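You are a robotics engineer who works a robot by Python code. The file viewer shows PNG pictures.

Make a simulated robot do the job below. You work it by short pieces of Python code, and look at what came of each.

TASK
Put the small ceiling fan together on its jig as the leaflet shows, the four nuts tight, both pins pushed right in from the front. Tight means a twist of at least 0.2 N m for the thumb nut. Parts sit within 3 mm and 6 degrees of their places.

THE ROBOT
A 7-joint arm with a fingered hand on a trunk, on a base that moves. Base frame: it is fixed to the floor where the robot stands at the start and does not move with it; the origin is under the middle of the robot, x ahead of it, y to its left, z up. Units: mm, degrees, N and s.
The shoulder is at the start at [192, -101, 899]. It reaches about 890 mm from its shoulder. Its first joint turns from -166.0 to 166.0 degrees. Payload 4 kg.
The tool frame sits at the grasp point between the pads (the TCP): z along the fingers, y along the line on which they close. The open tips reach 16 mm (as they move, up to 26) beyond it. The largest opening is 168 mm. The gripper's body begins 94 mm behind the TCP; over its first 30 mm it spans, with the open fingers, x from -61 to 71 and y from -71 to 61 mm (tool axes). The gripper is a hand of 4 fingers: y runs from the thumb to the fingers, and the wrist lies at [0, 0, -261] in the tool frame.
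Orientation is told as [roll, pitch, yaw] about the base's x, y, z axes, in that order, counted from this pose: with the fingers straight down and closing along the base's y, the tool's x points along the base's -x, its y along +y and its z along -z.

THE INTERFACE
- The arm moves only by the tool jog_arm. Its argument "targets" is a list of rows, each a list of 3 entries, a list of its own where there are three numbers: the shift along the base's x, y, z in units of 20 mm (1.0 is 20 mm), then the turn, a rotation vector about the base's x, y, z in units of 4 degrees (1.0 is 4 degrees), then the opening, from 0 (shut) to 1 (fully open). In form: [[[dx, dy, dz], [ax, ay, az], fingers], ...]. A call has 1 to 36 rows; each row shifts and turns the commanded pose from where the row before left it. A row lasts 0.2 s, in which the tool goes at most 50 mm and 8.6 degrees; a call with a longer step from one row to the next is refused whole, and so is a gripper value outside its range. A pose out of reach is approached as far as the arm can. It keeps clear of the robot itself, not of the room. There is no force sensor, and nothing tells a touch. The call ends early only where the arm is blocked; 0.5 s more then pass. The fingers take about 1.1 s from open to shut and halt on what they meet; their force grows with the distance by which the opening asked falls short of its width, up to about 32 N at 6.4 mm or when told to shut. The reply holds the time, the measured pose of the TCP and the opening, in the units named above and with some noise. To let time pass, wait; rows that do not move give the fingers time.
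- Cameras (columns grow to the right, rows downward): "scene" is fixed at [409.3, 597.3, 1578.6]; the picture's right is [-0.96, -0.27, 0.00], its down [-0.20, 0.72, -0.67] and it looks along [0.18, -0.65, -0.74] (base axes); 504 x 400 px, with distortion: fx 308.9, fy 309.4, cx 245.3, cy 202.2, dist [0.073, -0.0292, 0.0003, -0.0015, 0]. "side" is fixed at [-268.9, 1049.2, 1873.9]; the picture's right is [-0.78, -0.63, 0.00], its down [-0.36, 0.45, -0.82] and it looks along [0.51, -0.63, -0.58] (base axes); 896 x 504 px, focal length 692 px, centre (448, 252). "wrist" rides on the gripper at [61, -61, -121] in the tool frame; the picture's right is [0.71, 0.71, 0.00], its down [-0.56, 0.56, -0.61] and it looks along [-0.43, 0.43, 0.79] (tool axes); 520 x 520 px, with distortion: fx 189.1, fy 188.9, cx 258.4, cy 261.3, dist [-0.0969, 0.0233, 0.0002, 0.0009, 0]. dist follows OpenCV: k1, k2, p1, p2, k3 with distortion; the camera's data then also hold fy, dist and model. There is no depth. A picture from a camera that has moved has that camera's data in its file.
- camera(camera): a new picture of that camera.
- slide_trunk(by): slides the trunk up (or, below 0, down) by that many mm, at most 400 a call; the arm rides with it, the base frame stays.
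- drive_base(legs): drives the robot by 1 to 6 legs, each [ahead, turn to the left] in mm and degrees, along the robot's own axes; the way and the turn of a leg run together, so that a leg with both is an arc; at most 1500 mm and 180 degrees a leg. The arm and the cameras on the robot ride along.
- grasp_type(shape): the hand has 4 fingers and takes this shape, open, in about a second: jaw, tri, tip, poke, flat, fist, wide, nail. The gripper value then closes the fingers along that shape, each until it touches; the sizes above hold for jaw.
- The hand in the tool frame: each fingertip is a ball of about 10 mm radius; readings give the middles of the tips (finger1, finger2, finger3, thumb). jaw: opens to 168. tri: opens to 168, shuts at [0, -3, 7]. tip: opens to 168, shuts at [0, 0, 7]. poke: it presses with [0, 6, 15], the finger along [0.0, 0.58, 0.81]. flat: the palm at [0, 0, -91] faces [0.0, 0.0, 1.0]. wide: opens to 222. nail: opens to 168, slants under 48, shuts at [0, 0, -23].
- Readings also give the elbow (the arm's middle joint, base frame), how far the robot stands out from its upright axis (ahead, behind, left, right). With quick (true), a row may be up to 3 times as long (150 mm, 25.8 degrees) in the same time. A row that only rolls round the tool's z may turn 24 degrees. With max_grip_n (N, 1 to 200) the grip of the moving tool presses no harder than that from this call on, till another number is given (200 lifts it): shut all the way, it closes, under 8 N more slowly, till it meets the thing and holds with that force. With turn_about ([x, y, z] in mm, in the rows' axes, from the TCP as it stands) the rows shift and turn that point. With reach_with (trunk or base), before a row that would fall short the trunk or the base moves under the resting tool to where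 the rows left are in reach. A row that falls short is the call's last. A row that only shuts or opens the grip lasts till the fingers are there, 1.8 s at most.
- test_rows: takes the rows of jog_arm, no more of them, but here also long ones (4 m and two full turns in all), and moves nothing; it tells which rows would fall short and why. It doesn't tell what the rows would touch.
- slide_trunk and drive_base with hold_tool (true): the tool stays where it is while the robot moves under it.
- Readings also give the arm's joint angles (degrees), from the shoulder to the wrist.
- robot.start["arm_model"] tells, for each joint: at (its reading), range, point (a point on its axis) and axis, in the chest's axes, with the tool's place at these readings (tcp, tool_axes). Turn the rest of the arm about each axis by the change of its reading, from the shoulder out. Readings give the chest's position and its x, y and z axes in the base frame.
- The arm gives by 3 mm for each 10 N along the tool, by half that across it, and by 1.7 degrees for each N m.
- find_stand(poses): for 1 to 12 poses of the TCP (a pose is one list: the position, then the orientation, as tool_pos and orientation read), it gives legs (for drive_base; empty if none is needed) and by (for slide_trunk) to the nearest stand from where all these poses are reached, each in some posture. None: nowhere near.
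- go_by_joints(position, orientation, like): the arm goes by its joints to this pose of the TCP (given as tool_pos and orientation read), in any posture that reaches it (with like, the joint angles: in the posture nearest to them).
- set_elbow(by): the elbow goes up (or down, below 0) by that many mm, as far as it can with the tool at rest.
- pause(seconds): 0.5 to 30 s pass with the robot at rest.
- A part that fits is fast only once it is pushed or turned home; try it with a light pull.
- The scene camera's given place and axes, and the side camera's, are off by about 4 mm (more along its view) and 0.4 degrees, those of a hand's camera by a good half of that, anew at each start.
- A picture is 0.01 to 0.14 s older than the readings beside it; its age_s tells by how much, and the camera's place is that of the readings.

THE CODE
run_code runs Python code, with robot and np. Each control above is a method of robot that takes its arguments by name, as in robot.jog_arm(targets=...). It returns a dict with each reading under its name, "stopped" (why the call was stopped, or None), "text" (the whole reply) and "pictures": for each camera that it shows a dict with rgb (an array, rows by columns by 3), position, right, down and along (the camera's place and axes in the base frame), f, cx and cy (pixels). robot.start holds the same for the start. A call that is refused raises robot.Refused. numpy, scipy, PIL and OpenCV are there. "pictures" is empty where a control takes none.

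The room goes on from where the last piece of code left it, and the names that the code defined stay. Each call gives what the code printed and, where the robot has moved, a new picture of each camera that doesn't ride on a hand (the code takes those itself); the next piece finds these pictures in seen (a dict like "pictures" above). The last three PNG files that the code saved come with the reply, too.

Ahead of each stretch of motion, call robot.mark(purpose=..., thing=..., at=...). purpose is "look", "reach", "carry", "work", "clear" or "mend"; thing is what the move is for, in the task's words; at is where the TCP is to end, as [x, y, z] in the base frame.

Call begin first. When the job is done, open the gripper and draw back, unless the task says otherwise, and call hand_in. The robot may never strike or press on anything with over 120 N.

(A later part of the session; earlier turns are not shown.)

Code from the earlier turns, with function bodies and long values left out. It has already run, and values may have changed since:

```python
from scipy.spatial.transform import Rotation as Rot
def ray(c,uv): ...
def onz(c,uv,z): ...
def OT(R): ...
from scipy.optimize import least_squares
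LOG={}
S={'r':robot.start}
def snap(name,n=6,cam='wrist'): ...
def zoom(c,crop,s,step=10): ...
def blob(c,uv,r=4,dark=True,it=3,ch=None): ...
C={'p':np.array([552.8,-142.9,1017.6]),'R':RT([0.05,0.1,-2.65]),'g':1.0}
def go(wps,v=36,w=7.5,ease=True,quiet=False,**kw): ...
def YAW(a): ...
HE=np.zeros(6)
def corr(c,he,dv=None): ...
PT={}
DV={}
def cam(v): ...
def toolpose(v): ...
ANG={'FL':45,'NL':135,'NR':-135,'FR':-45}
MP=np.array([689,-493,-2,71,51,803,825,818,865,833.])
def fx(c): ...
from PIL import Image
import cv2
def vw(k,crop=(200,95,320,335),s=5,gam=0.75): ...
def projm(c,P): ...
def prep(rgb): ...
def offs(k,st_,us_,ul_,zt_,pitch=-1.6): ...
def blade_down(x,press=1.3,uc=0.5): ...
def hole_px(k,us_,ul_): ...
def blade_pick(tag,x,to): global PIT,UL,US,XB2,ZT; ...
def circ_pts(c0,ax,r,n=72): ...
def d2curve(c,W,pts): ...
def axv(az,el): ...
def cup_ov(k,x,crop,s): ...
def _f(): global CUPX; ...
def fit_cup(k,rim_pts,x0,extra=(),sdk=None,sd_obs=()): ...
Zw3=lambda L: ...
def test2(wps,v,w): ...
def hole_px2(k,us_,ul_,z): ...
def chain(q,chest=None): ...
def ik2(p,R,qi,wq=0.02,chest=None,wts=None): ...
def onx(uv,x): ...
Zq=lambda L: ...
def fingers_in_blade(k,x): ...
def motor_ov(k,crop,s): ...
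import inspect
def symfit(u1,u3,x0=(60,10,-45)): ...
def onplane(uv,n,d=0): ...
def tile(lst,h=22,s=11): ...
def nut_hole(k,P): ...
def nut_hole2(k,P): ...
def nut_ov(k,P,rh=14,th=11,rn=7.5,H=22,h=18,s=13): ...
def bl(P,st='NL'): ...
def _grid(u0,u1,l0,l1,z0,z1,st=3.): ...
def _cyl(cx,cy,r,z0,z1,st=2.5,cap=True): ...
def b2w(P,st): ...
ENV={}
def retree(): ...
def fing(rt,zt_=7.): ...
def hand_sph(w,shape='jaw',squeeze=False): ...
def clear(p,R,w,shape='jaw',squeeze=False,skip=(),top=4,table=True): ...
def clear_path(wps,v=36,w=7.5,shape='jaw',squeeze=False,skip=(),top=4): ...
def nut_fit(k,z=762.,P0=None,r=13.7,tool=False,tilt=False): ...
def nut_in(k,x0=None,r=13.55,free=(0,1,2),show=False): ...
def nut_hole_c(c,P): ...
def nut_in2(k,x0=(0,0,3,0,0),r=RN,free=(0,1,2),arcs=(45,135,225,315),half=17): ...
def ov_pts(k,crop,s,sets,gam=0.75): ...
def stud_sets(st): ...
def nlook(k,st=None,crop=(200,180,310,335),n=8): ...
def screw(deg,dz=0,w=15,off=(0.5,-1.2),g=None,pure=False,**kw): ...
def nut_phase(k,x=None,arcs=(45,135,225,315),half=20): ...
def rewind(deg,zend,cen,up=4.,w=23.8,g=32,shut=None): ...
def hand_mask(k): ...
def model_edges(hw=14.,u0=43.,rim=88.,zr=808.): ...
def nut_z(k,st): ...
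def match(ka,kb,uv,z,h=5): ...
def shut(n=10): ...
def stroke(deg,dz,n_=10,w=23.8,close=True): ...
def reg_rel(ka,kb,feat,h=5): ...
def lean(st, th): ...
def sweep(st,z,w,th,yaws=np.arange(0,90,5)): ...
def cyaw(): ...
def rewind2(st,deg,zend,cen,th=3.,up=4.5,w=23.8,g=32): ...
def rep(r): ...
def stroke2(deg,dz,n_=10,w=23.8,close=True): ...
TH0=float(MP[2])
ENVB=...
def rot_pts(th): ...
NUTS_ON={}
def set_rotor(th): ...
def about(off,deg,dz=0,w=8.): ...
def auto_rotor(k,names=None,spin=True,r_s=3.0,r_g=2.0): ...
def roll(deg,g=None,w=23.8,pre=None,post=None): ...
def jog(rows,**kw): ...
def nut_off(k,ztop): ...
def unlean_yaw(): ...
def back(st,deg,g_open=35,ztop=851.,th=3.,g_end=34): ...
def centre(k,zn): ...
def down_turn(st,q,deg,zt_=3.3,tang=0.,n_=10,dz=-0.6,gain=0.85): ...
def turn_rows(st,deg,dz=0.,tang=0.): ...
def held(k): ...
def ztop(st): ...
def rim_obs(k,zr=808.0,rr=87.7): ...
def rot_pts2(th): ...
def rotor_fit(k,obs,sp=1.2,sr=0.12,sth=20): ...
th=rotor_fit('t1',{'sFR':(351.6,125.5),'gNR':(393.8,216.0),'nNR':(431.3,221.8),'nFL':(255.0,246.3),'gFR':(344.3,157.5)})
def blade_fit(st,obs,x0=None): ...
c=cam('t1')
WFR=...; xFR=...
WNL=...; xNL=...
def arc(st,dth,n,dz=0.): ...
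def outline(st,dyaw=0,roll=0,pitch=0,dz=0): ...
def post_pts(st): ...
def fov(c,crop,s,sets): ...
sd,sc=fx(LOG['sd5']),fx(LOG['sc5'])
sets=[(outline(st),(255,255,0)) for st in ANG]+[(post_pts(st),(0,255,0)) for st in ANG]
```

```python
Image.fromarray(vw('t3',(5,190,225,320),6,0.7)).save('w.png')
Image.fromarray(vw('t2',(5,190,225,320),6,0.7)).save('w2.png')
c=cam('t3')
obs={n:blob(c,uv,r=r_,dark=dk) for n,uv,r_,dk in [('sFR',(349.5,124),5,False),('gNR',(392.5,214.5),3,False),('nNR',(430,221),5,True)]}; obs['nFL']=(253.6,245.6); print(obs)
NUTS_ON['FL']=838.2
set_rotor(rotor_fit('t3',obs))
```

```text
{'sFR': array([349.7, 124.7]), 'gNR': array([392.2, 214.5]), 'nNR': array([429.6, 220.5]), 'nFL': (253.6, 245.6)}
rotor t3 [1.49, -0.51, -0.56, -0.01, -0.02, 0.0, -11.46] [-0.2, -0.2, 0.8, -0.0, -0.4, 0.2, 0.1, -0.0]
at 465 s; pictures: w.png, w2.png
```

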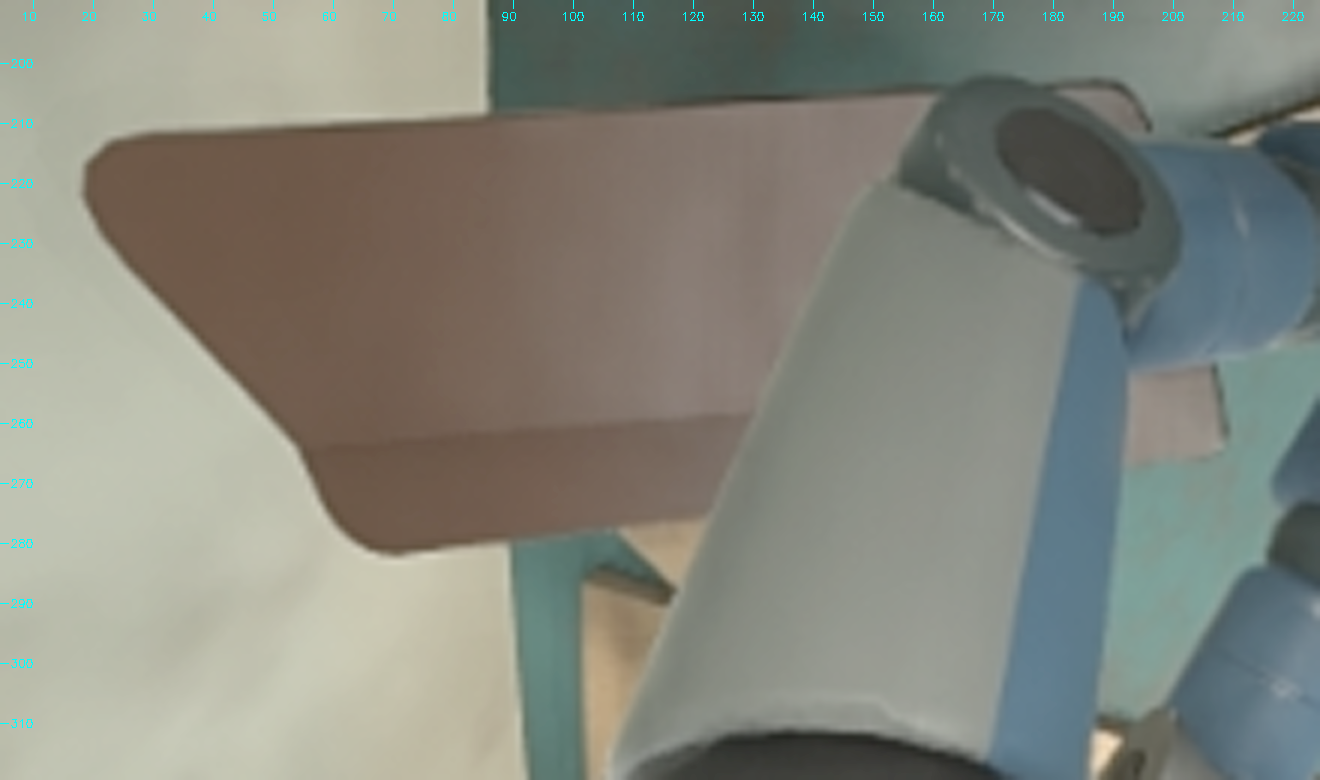

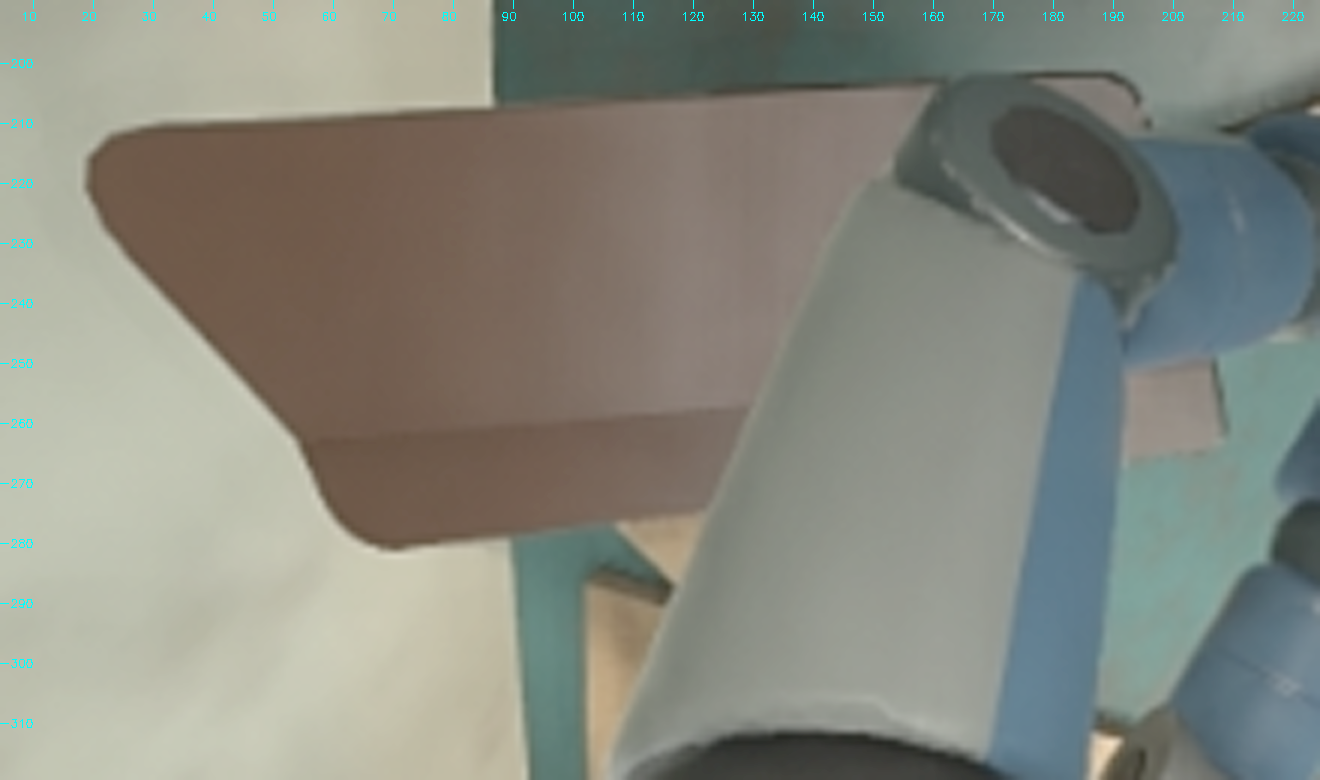

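```python
EDG={'R':((46,-31,0),(215.5,-38.7,0)),'L':((46,31,4.5),(215.5,38.7,4.5)),'F':((46,14.5,0),(215.5,18,0)),'T':((215.5,-38,0),(215.5,18,0)),'rib':((26,0,10),(85,0,10))}
def edge_fit(st,obs,zs=2.):
    an=np.radians(ANG[st]+MP[2]); R0b=Rot.from_rotvec([0,0,an]).as_matrix(); o0=PT['h'+st]
    def W(x,Q): return o0+R0b@x[:3]+Q@(R0b@Rot.from_euler('xyz',x[3:6],degrees=True).as_matrix()).T
    def f(x):
        out=[]
        for c,e,uv,s in obs:
            A,B=W(x,np.array(EDG[e],float)); v=ray(c,uv)[0]; n=np.cross(B-A,v); n/=np.linalg.norm(n); out.append((A-c['position'])@n/s)
        return np.r_[out,x[:2]/0.7,(x[2]-1)/zs]
    o=least_squares(f,np.zeros(6),loss='soft_l1'); print(st,'du dl dz | roll pitch yaw',np.round(o.x,1).tolist(),np.round(o.fun,1).tolist()); return o.x,W
c=cam('t3')
oFL=[(c,'R',(32,211.7),.7),(c,'R',(86,209),.7),(c,'R',(158,205),.7),(c,'R',(185,203.7),.7),(c,'L',(75,281.3),.7),(c,'L',(122,275.5),.7),(c,'L',(195,266.7),.7),(c,'F',(56,264),1),(c,'F',(128,258.5),1),(c,'T',(27,234),1),(c,'T',(52,261),1),
 (sd,'R',(436,180.2),1.5),(sd,'R',(467,182.5),1.5),(sd,'L',(430,190.0),2),(sd,'L',(470,191.7),2),(sc,'R',(190,132.2),2),(sc,'R',(213,129.5),2),(sc,'L',(188,142.2),3),(sc,'L',(215,137.2),3)]
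xFL,WFL=edge_fit('FL',oFL)
def jig(P,st):
    th=MP[2]; MP[2]=TH0; o=bl(P,st); MP[2]=th; return o
for q in [(144,35.5,4.5),(168,36.6,4.5),(144,35.5,1.5),(168,36.6,1.5),(156,17,-3),(215,0,0)]: print(q,jig(WFL(xFL,np.array([q],float))[0],'FL'))
```

```text
FL du dl dz | roll pitch yaw [-0.2, 0.3, 1.6, 2.0, 1.4, -4.1] [0.7, 0.2, -0.7, -1.0, -1.2, 0.2, 1.9, 0.2, -1.3, -0.2, -0.9, 0.2, 0.7, 0.7, 0.6, -0.0, -0.7, -0.1, -0.2, -0.3, 0.4, 0.3]
(144, 35.5, 4.5) [219.4 -11.7 818.3]
(168, 36.6, 4.5) [243.  -16.3 817.8]
(144, 35.5, 1.5) [219.3 -11.6 815.3]
(168, 36.6, 1.5) [242.9 -16.2 814.8]
(156, 17, -3) [226.5 -32.2 809.9]
(215, 0, 0) [279.8 -62.8 810.9]
at 465 s; pictures: none, as the robot has not moved
```

```python
Image.fromarray(vw('t3',(0,0,520,340),2,0.7)).save('w.png')
STAT=[((150,100),741),((120,150),741),((200,60),741),((420,60),741),((460,100),741),((180,170),741),((316,98),775),((275,108),780),((88,208),741),((102,285),746),((113,286),746),((393,279),762),((432,140),775)]
for k in ('t1','t2'):
    reg_rel('t3',k,STAT,h=9)
    for nm,uv,z in [('FL tip corner',(21,216),811),('FL tip corner2',(63,279),817),('FL root',(207,263),818),('FL fold',(56,264),812),('nut NR',(429.6,220.5),836.8),('peg NR',(392.2,214.5),818),('NR iron',(381,226),814.5),('NR rib end',(505,205),824),('NR paddle',(447,230),814),('FR stud',(349.7,124.7),826),('FR rib',(357,66),824),('FR corner',(330,170),824)]:
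        P,u2,cst=match('t3',k,uv,z,6); Q=onz(cam(k),u2,z); a=lambda X:np.degrees(np.arctan2(X[1]-MP[1],X[0]-MP[0]))
        print('  ',k,nm,'d angle %.2f'%(a(Q)-a(P)),'d',np.round(Q-P,2)[:2].tolist(),'cost %.1f'%cst)
```

```text
t1 [0.41, -1.68, 0.5, 0.17, -0.19, 0.02] res [0.61, 0.17, 1.77, 0.67, 1.14, 0.49, 0.14, 0.75, 0.34, 0.29, 0.34, 0.06, 0.2]
   t1 FL tip corner d angle -0.04 d [-0.22, -0.28] cost 0.5
   t1 FL tip corner2 d angle 0.02 d [-0.07, 0.07] cost 0.2
   t1 FL root d angle -0.29 d [0.12, -0.78] cost 12.8
   t1 FL fold d angle 0.02 d [-0.09, 0.06] cost 0.2
   t1 nut NR d angle -0.16 d [-0.01, 0.23] cost 3.2
   t1 peg NR d angle -0.49 d [-0.3, 0.34] cost 11.8
   t1 NR iron d angle -0.29 d [-0.18, 0.2] cost 5.8
   t1 NR rib end d angle -0.30 d [-0.07, 0.91] cost 8.7
   t1 NR paddle d angle -0.10 d [0.16, 0.3] cost 5.5
   t1 FR stud d angle -0.23 d [-0.39, 0.07] cost 3.4
   t1 FR rib d angle -0.22 d [-0.46, 0.01] cost 4.8
   t1 FR corner d angle -0.42 d [-0.46, -0.02] cost 1.7
t2 [0.15, -0.28, -0.58, 0.04, -0.14, -0.05] res [0.52, 0.38, 0.19, 0.54, 0.25, 0.78, 0.46, 0.31, 0.69, 0.1, 0.25, 0.12, 0.49]
   t2 FL tip corner d angle 0.13 d [0.19, 0.74] cost 0.2
   t2 FL tip corner2 d angle 0.09 d [-0.06, 0.5] cost 0.1
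   t2 FL root d angle 0.32 d [-0.54, 0.43] cost 7.3
   t2 FL fold d angle 0.07 d [0.0, 0.41] cost 0.1
   t2 nut NR d angle 0.06 d [-0.08, -0.15] cost 3.6
   t2 peg NR d angle 0.04 d [-0.46, -0.34] cost 5.1
   t2 NR iron d angle 0.11 d [-0.12, -0.13] cost 3.0
   t2 NR rib end d angle 0.09 d [-0.18, -0.39] cost 15.5
   t2 NR paddle d angle -0.19 d [-0.73, 0.18] cost 20.1
   t2 FR stud d angle -0.22 d [-0.28, -0.08] cost 1.9
   t2 FR rib d angle -0.10 d [-0.1, -0.16] cost 2.0
   t2 FR corner d angle -0.29 d [-0.2, -0.14] cost 0.6
at 465 s; pictures: w.png
```

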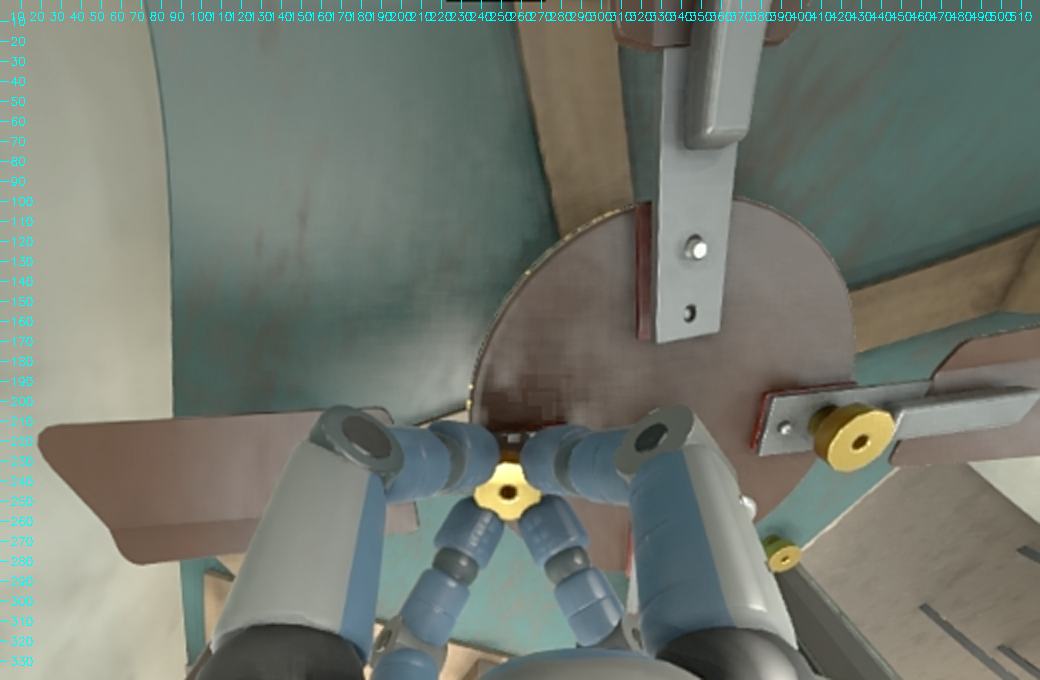

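```python
NUTS_ON['FL']=838.1; set_rotor(-11.46)
def blade_hand(th,psi,z,u=88.,st='FL',yaw0=45):
    a=np.radians(ANG[st]+th); s=MP[:2]+MP[3]*np.array([np.cos(a),np.sin(a)]); b=a+np.radians(psi)
    return dict(p=np.r_[s+u*np.array([np.cos(b),np.sin(b)]),z],R=YAW(np.degrees(b)+yaw0))
h0=blade_hand(-11.46,-4.1,845); print(h0['p'])
ENV['bladeFL']=WFL(xFL,ENVB['blade']-[MP[3],0,814.5]); ENV['ribFL']=WFL(xFL,ENVB['rib']-[MP[3],0,814.5]); retree()
print(clear(np.r_[h0['p'][:2],829],h0['R'],102,top=6))
robot.mark(purpose='mend',thing='blade',at=[828,-410,829])
jog([[[0,0,0],[0,0,0],37/168.]]); C['g']=37/168.
wp=[dict(d=[1,-1,18],n=2),dict(p=[775,-440,868],R=YAW(72),g=50),dict(p=h0['p']+[0,0,15],R=h0['R'],g=102),dict(p=h0['p'])]
print(clear_path(wp,22,8.,top=6)); go(wp,22,8.)
snap('t4',n=8); DV['t4']=np.zeros(6)
Q=np.vstack([np.linspace(*EDG[e],30) for e in 'RLFT'])
Image.fromarray(ov_pts('t4',(0,0,520,360),2,[(WFL(xFL,Q),(255,255,0)),(post_pts('FL'),(0,255,0))])).save('w.png'); print(S['r']['fingertips'])
```

```text
[ 827.6 -410.3  845. ]
[(-1.3, 'bladeFL', 'f3'), (2.9, 'postFL', 'f3'), (25.1, 'ribFL', 'f1'), (28.9, 'motor', 'f1'), (39.1, 'nutFL', 'f1'), (68.5, 'table', 'f1')]
t 466.0 pos [745.9, -449.1, 842.1] ori [1.6, 2.2, 70.9] err [-1.6 -1.1  1.1] [0.33, -0.1, -0.14] w 37.6 q [-5.1, 36.2, 30.7, 83.2, 6.8, 67.0, 159.1]
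(8, [(0.1, 'nutFL', 'th', 0), (6.0, 'ribFL', 'th', 0), (7.9, 'bladeFL', 'th', 0), (14.7, 'motor', 'th', 0), (15.2, 'postFL', 'f3', 7), (23.3, 'spindle', 'f1', 0)])
t 468.0 pos [827.3, -409.3, 848.3] ori [0.1, 0.0, 74.3] err [-0.3  1.   3.3] [ 0.   0.1 -0.1] w 101.6 q [-3.4, 27.3, 40.6, 65.5, 0.0, 74.0, 169.0] cz 978.9
[[60.6, 0.2, 6.9], [0.2, 60.3, 7.0], [-59.6, 0.3, 7.5], [-0.1, -60.5, 7.2]]
at 468 s; pictures: scene, side, w.png
```

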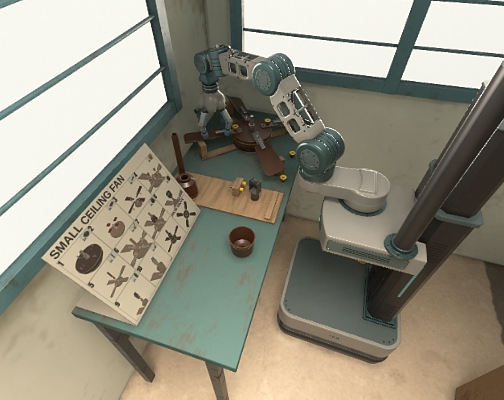

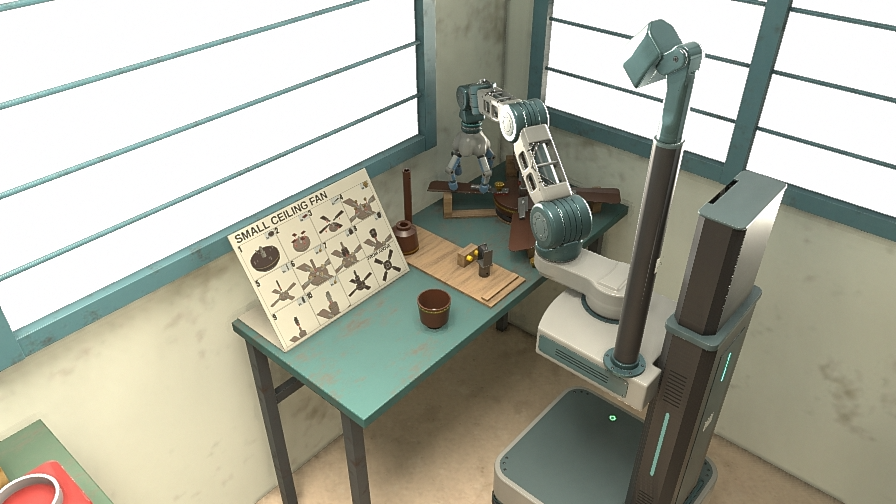

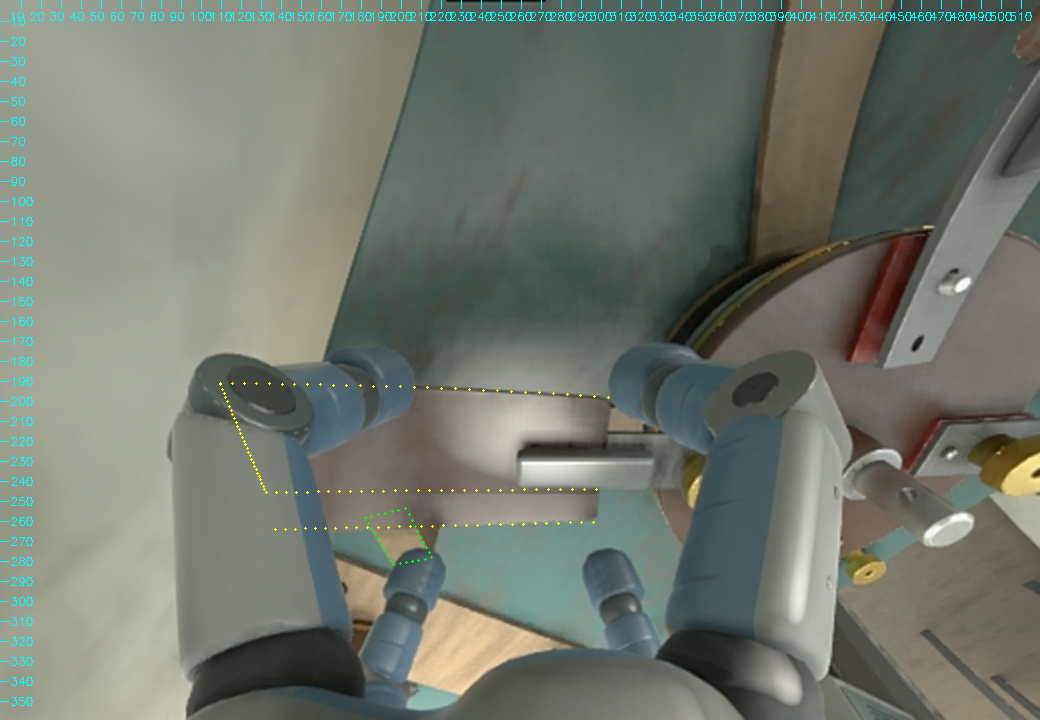

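```python
go([dict(d=[-0.5,0.9,-8],g=107,n=2),dict(d=[0,0,-9.5],n=3),dict(d=[0,0,0],n=1)])
snap('t5',n=6); DV['t5']=np.zeros(6); print(toolpose('t5')[0])
Image.fromarray(ov_pts('t5',(100,100,520,360),3,[(WFL(xFL,Q),(255,255,0)),(post_pts('FL'),(0,255,0))])).save('w.png'); print(S['r']['fingertips'])
```

```text
t 469.5 pos [825.9, -410.5, 830.4] ori [0.1, 0.0, 74.3] err [-1.2 -1.1  2.9] [ 0.   0.1 -0.1] w 106.9 q [-4.0, 28.1, 41.6, 67.5, -0.1, 71.0, 168.9] cz 978.9
[ 826.2 -410.6  830.3]
[[62.4, -0.6, 6.5], [0.4, 62.4, 6.8], [-62.6, 0.4, 6.6], [-0.6, -63.2, 7.3]]
at 470 s; pictures: scene, side, w.png
```

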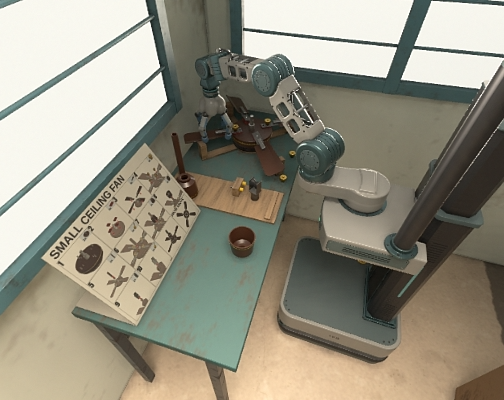

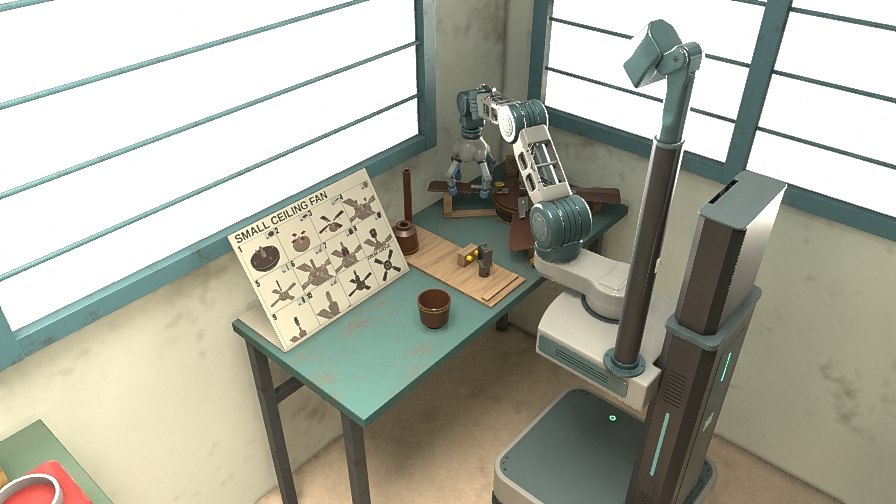

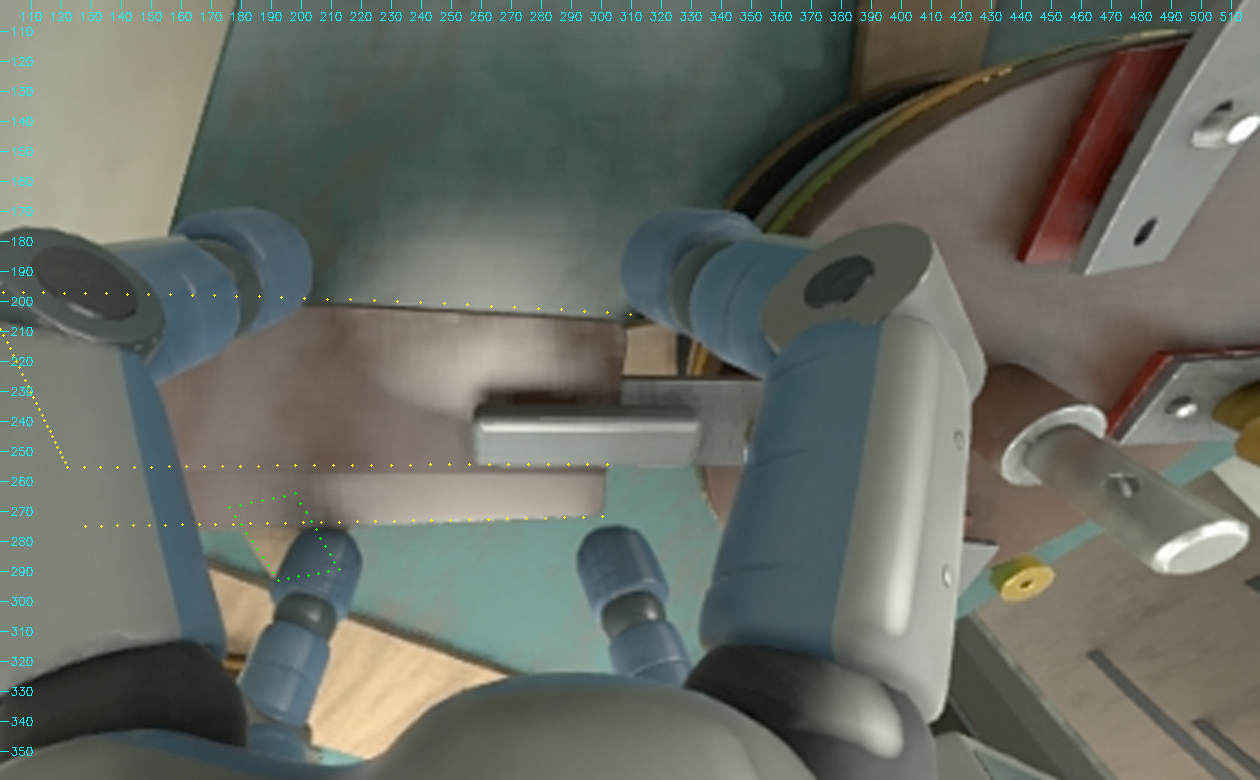

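```python
go([dict(d=[1.0,2.3,-2],n=2),dict(d=[0,0,0],g=0,n=1),dict(d=[0,0,0],n=7)],ease=False,max_grip_n=10)
snap('t6',n=6); DV['t6']=np.zeros(6); print(toolpose('t6')[0],S['r']['fingertips'])
Image.fromarray(ov_pts('t6',(100,100,520,360),3,[(WFL(xFL,Q),(255,255,0)),(post_pts('FL'),(0,255,0))])).save('w.png')
```

```text
t 472.8 pos [827.6, -408.1, 830.6] ori [0.3, -0.3, 74.8] err [-0.5 -1.   5.1] [0.4 0.2 0.4] w 75.0 q [-3.8, 27.8, 41.9, 66.9, -0.5, 71.5, 168.9] cz 978.8
[ 826.2 -410.3  832.2] [[45.7, 0.2, 7.1], [-0.4, 46.6, 4.8], [-51.7, -0.3, 5.4], [-0.2, -41.1, 5.3]]
at 473 s; pictures: scene, side, w.png
```

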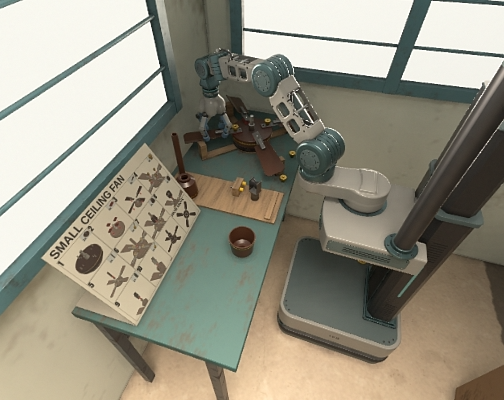

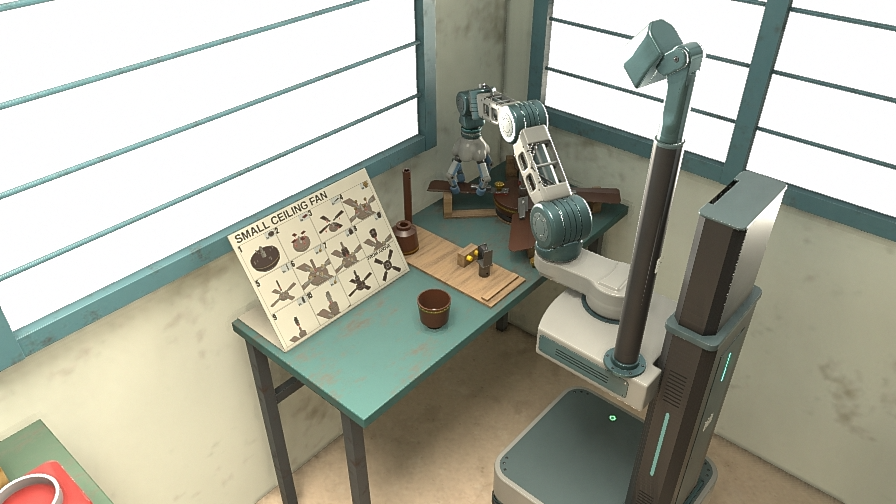

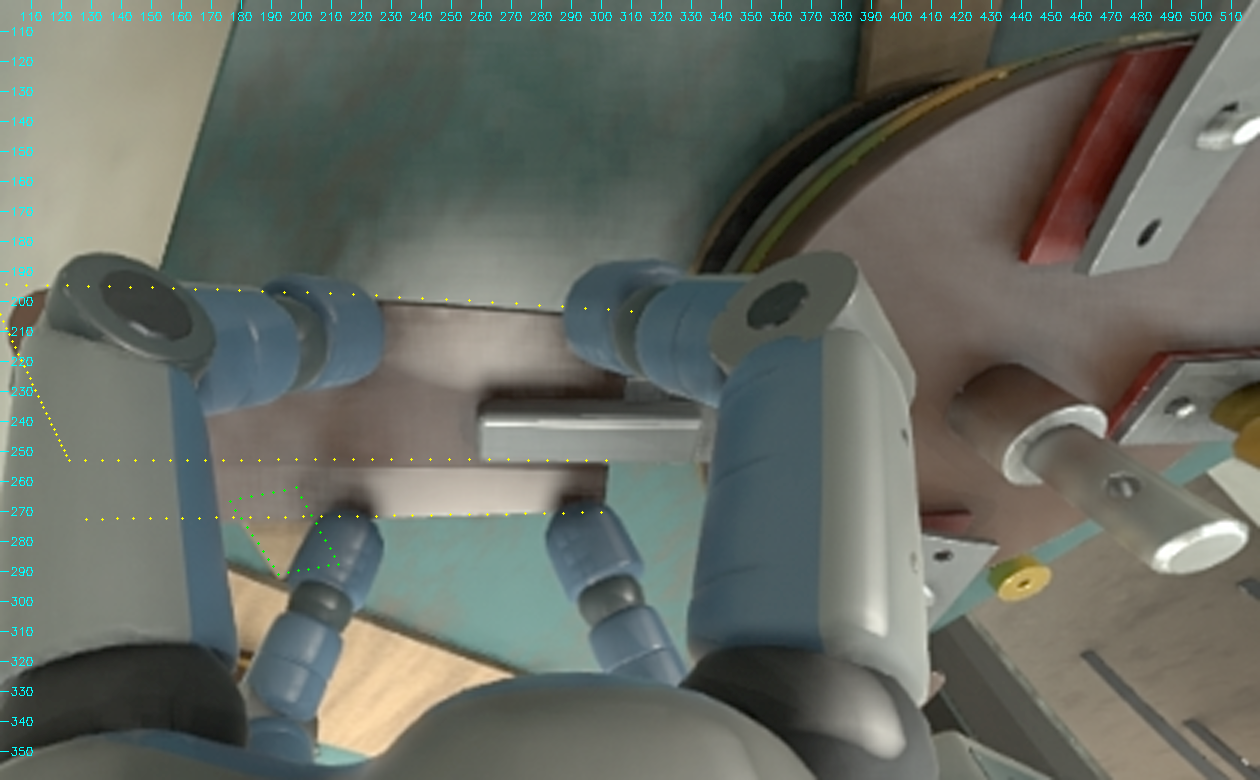

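```python
eF=np.array([np.cos(np.radians(29.4)),np.sin(np.radians(29.4)),0]); lF=np.array([-eF[1],eF[0],0])
RL=Rot.from_rotvec(eF*np.radians(4)).as_matrix()
go([dict(d=[0,0,2],g=108,n=2),dict(d=[0,0,0],n=3),dict(d=-1.5*eF+0.5*lF+[0,0,-7.5],R=RL@C['R'],n=4),dict(d=[0,0,0],n=1)],ease=False)
snap('t7',n=6); DV['t7']=np.zeros(6); print(toolpose('t7')[0],S['r']['fingertips'])
Image.fromarray(ov_pts('t7',(100,100,520,360),3,[(WFL(xFL,Q),(255,255,0)),(post_pts('FL'),(0,255,0))])).save('w.png')
```

```text
t 478.6 pos [823.3, -410.4, 824.9] ori [2.5, -3.1, 74.0] err [-3.3 -3.   4.9] [ 0.2 -0.4 -0.4] w 107.6 q [-26.9, 55.4, 71.0, 15.0, 16.7, 97.5, 148.2] cz 976.1
[ 822.8 -411.6  824.4] [[63.2, -0.6, 7.1], [0.2, 63.4, 6.7], [-63.4, -0.1, 6.1], [-0.5, -63.3, 7.0]]
at 479 s; pictures: scene, side, w.png
```

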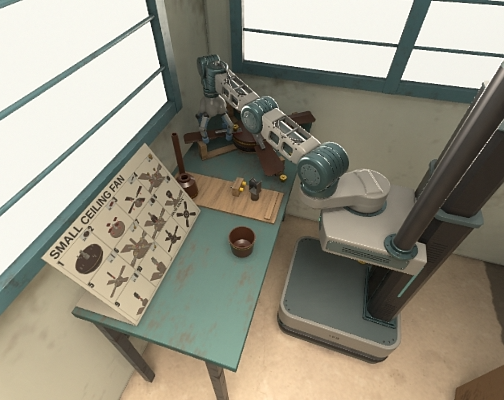

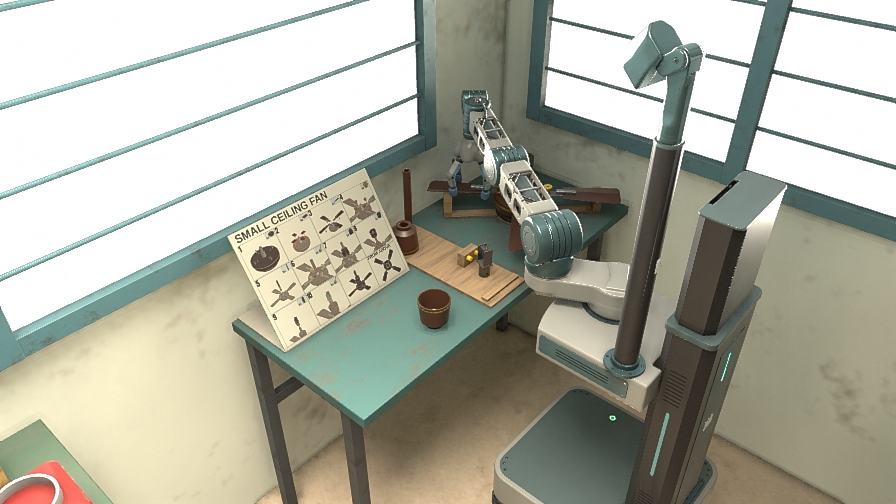

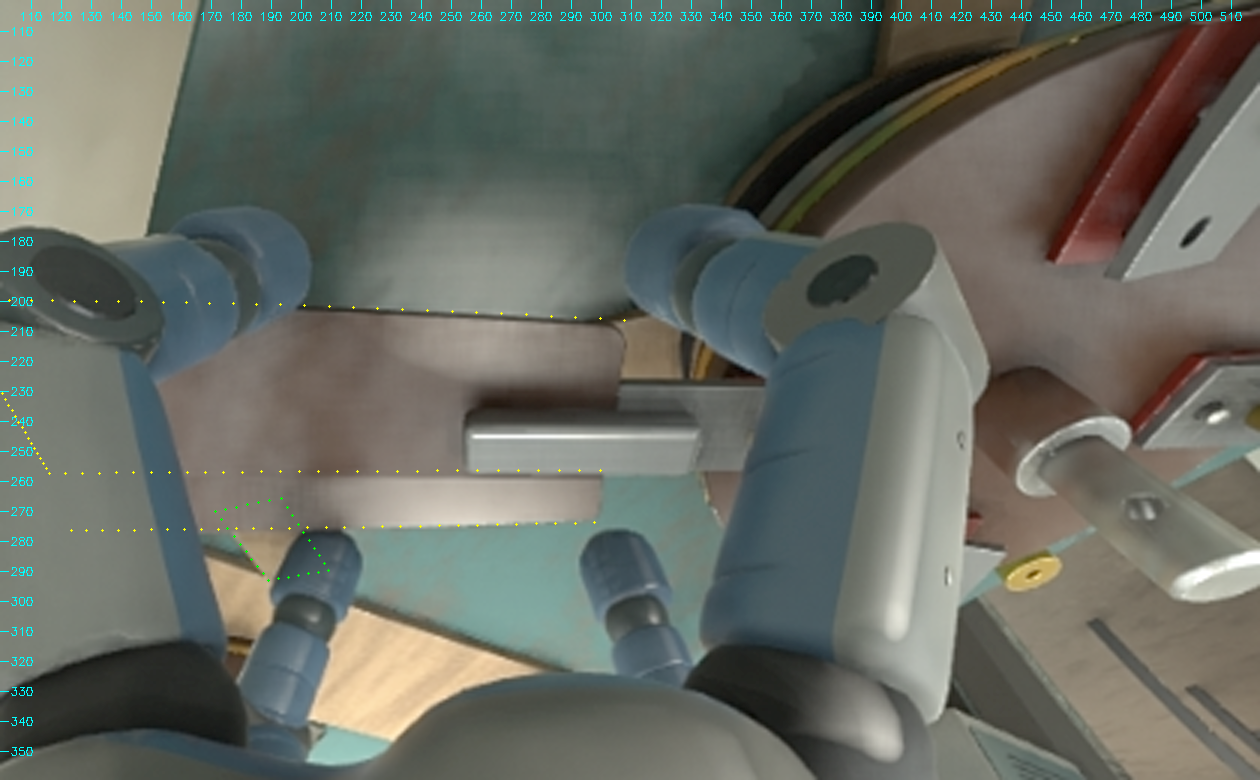

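```python
R1=RL@YAW(254.4)
go([dict(d=[-3,0,30],n=3)],quiet=True)
jog(roll(180))
if S['r']['joint angles'][3]<45:
    r=robot.set_elbow(by=200); S['r']=r; rep(r)
print(S['r']['text'])
```

```text
t 482.3 pos [823.5, -407.8, 852.2] ori [-2.6, 2.7, -105.7] err [-0.1 -0.4  2.2] [-0.19, -0.19, -0.08] w 108.5 q [-25.6, 54.2, 66.5, 18.2, 12.8, 98.8, -28.4]
t 483.4 pos [823.4, -407.9, 851.9] ori [-2.8, 2.8, -105.7] err [-0.2 -0.5  1.9] [-0.04, -0.02, -0.07] w 108.4 q [-19.9, 44.9, 60.2, 29.4, 31.4, 94.2, -43.4]
time_s: 483.4
tool_pos: [823.4, -407.9, 851.9]
orientation: [-2.8, 2.8, -105.7]
grip_width: 108.4
shape: jaw
fingertips: [[63.2, -0.6, 7.1], [0.2, 63.4, 6.7], [-64.0, 0.3, 7.3], [-0.5, -63.3, 7.0]]
joint angles: [-19.9, 44.9, 60.2, 29.4, 31.4, 94.2, -43.4]
elbow: [604.7, -261.7, 1077.3]
out of reach, approached as far as the arm can: row 1
trunk travel left (down, up): [-463.0, 127.0]
robot x, y, heading: [168.5, -192.4, -2.7]
stands out: [758.0, 255.0, 267.0, 281.0]
chest position: [169.1, -194.7, 975.3]
chest axes: [[0.9989, -0.0468, -0.0002], [0.0468, 0.9989, 0.0], [0.0002, 0.0, 1.0]]
at 483 s; pictures: scene, side
```

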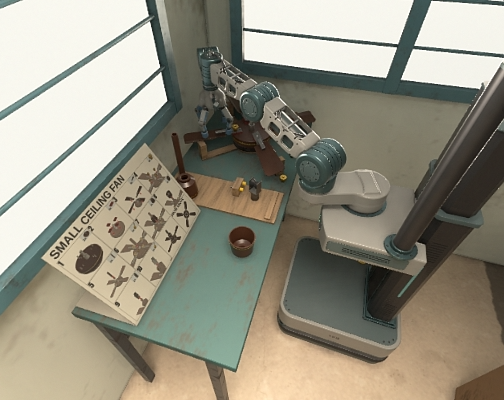

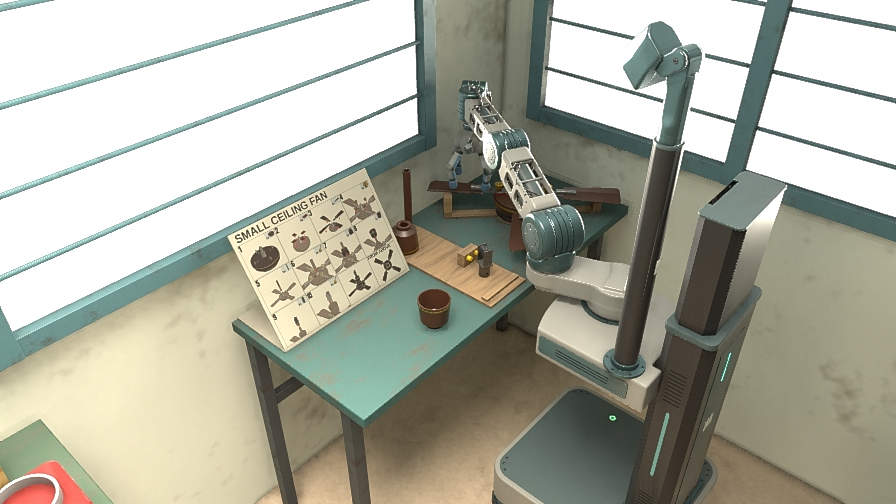

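```python
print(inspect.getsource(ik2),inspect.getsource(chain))
qn=np.array(S['r']['joint angles'])
for zt_ in (880,):
    o=ik2(np.array([820,-407,zt_]),R1,[15,3,36,68,0,76,-20]); print(o)
    qg=np.array(o[0]) if isinstance(o,tuple) else np.array(o)
    for t in np.linspace(0,1,9):
        p,R,J=chain(qn+(qg-qn)*t); print(round(t,2),p,np.round(-R[:,2],2).tolist(),clear(p,R,108,top=2))
```

```text
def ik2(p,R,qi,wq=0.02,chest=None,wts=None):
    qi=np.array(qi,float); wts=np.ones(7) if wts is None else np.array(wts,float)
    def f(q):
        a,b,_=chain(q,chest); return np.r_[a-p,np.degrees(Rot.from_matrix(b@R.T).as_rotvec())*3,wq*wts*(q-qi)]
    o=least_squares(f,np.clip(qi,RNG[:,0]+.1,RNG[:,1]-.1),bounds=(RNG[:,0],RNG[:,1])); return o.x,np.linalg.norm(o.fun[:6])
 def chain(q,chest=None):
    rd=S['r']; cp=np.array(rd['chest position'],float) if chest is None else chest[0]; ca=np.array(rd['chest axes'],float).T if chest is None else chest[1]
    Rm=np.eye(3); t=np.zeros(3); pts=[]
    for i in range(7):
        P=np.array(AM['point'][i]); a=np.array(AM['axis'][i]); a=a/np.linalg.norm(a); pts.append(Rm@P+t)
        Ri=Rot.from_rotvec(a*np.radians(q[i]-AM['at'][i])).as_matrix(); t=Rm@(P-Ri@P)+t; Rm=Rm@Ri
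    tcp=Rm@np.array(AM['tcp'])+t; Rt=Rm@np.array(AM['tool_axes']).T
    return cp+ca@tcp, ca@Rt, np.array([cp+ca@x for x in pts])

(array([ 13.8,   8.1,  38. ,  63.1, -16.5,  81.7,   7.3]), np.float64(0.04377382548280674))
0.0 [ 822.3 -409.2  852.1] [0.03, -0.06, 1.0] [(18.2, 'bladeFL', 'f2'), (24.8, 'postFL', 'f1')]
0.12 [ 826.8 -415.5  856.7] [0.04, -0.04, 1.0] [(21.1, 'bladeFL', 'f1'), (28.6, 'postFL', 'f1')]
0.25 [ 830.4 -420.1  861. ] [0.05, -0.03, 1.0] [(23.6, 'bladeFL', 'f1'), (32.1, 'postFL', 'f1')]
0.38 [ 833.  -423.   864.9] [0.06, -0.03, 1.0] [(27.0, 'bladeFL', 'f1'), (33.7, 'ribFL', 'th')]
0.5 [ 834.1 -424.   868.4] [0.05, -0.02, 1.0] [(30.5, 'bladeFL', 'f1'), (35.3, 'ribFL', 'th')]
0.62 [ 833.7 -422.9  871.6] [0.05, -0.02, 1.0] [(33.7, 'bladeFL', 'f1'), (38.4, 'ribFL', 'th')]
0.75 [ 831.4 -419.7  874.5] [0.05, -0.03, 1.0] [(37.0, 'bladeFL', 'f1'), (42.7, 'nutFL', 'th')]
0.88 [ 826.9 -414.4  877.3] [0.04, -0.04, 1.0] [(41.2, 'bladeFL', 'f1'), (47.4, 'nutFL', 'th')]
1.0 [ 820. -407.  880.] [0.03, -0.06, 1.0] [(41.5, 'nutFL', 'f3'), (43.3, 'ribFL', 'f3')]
at 483 s; pictures: none, as the robot has not moved
```

```python
o=ik2(np.array([824,-407,870]),R1,[16,3,36,66,3,76,-15],wts=[1,1,1,1,8,1,1]); print(o)
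for t in np.linspace(0,1,5):
    p,R,J=chain(qn+(o[0]-qn)*t); print(round(t,2),p,clear(p,R,108,top=1))
ori=OT(R1); print(ori)
r=robot.go_by_joints(position=[824,-407,870],orientation=[float(x) for x in ori],like=[float(x) for x in o[0]]); S['r']=r; C['p']=np.array([824,-407,870.]); C['R']=R1; rep(r); print(r['text'])
```

```text
(array([ 12.7,   8.7,  39. ,  63.5, -12.8,  80.4,   4.1]), np.float64(0.8553148882771469))
0.0 [ 822.3 -409.2  852.1] [(18.2, 'bladeFL', 'f2')]
0.25 [ 830.3 -419.9  858.4] [(20.9, 'bladeFL', 'f1')]
0.5 [ 834.5 -423.7  863.3] [(25.2, 'bladeFL', 'f1')]
0.75 [ 833.1 -419.5  866.9] [(29.1, 'bladeFL', 'f1')]
1.0 [ 823.9 -407.   869.9] [(34.3, 'bladeFL', 'f3')]
[  -2.8    2.8 -105.7]
t 485.1 pos [823.5, -406.7, 870.0] ori [-3.0, 2.7, -105.5] err [-0.5  0.3  0. ] [-0.08, 0.2, 0.18] w 108.4 q [13.1, 8.4, 39.4, 63.5, -13.3, 80.2, 4.3]
time_s: 485.1
tool_pos: [823.5, -406.7, 870.0]
orientation: [-3.0, 2.7, -105.5]
grip_width: 108.4
shape: jaw
fingertips: [[63.2, -0.6, 7.1], [0.2, 63.4, 6.7], [-64.0, 0.3, 7.3], [-0.5, -63.3, 7.0]]
joint angles: [13.1, 8.4, 39.4, 63.5, -13.3, 80.2, 4.3]
elbow: [564.3, -321.3, 1157.0]
trunk travel left (down, up): [-463.0, 127.0]
robot x, y, heading: [168.5, -192.4, -2.7]
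stands out: [760.0, 255.0, 267.0, 279.0]
chest position: [169.6, -193.7, 978.8]
chest axes: [[0.9989, -0.0467, -0.0001], [0.0467, 0.9989, 0.0], [0.0001, 0.0, 1.0]]
at 485 s; pictures: scene, side
```

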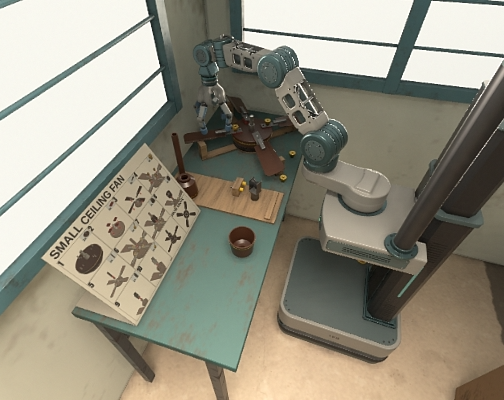

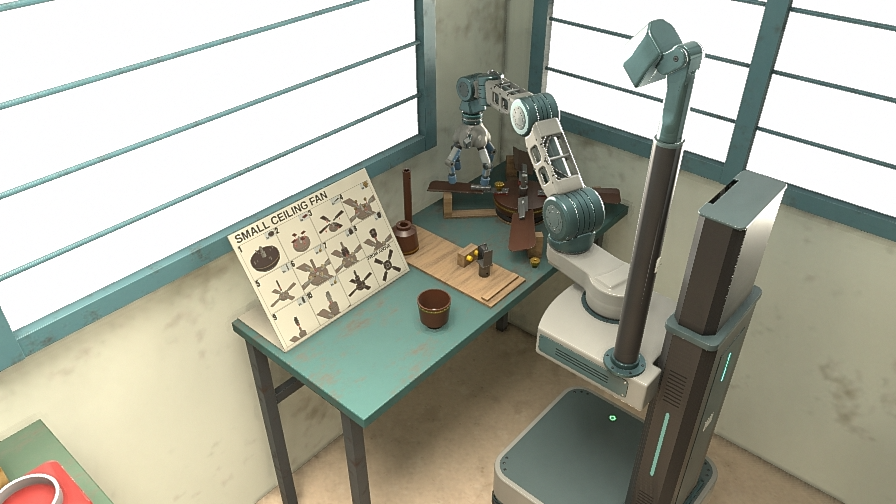

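```python
go([dict(p=[826,-410,845])],v=14)
snap('t8',n=8); DV['t8']=np.zeros(6)
Image.fromarray(ov_pts('t8',(0,60,520,360),2,[(WFL(xFL,Q),(255,255,0)),(post_pts('FL'),(0,255,0))])).save('w.png')
Image.fromarray(vw('t8',(270,120,420,230),8,0.6)).save('w2.png')
```

```text
t 486.1 pos [826.0, -411.5, 845.6] ori [-3.0, 2.9, -105.4] err [ 0.  -1.5  0.6] [0.1 0.1 0.3] w 108.4 q [13.3, 8.2, 41.4, 65.1, -10.6, 76.7, 1.4] cz 978.7
at 486 s; pictures: scene, side, w.png, w2.png
```

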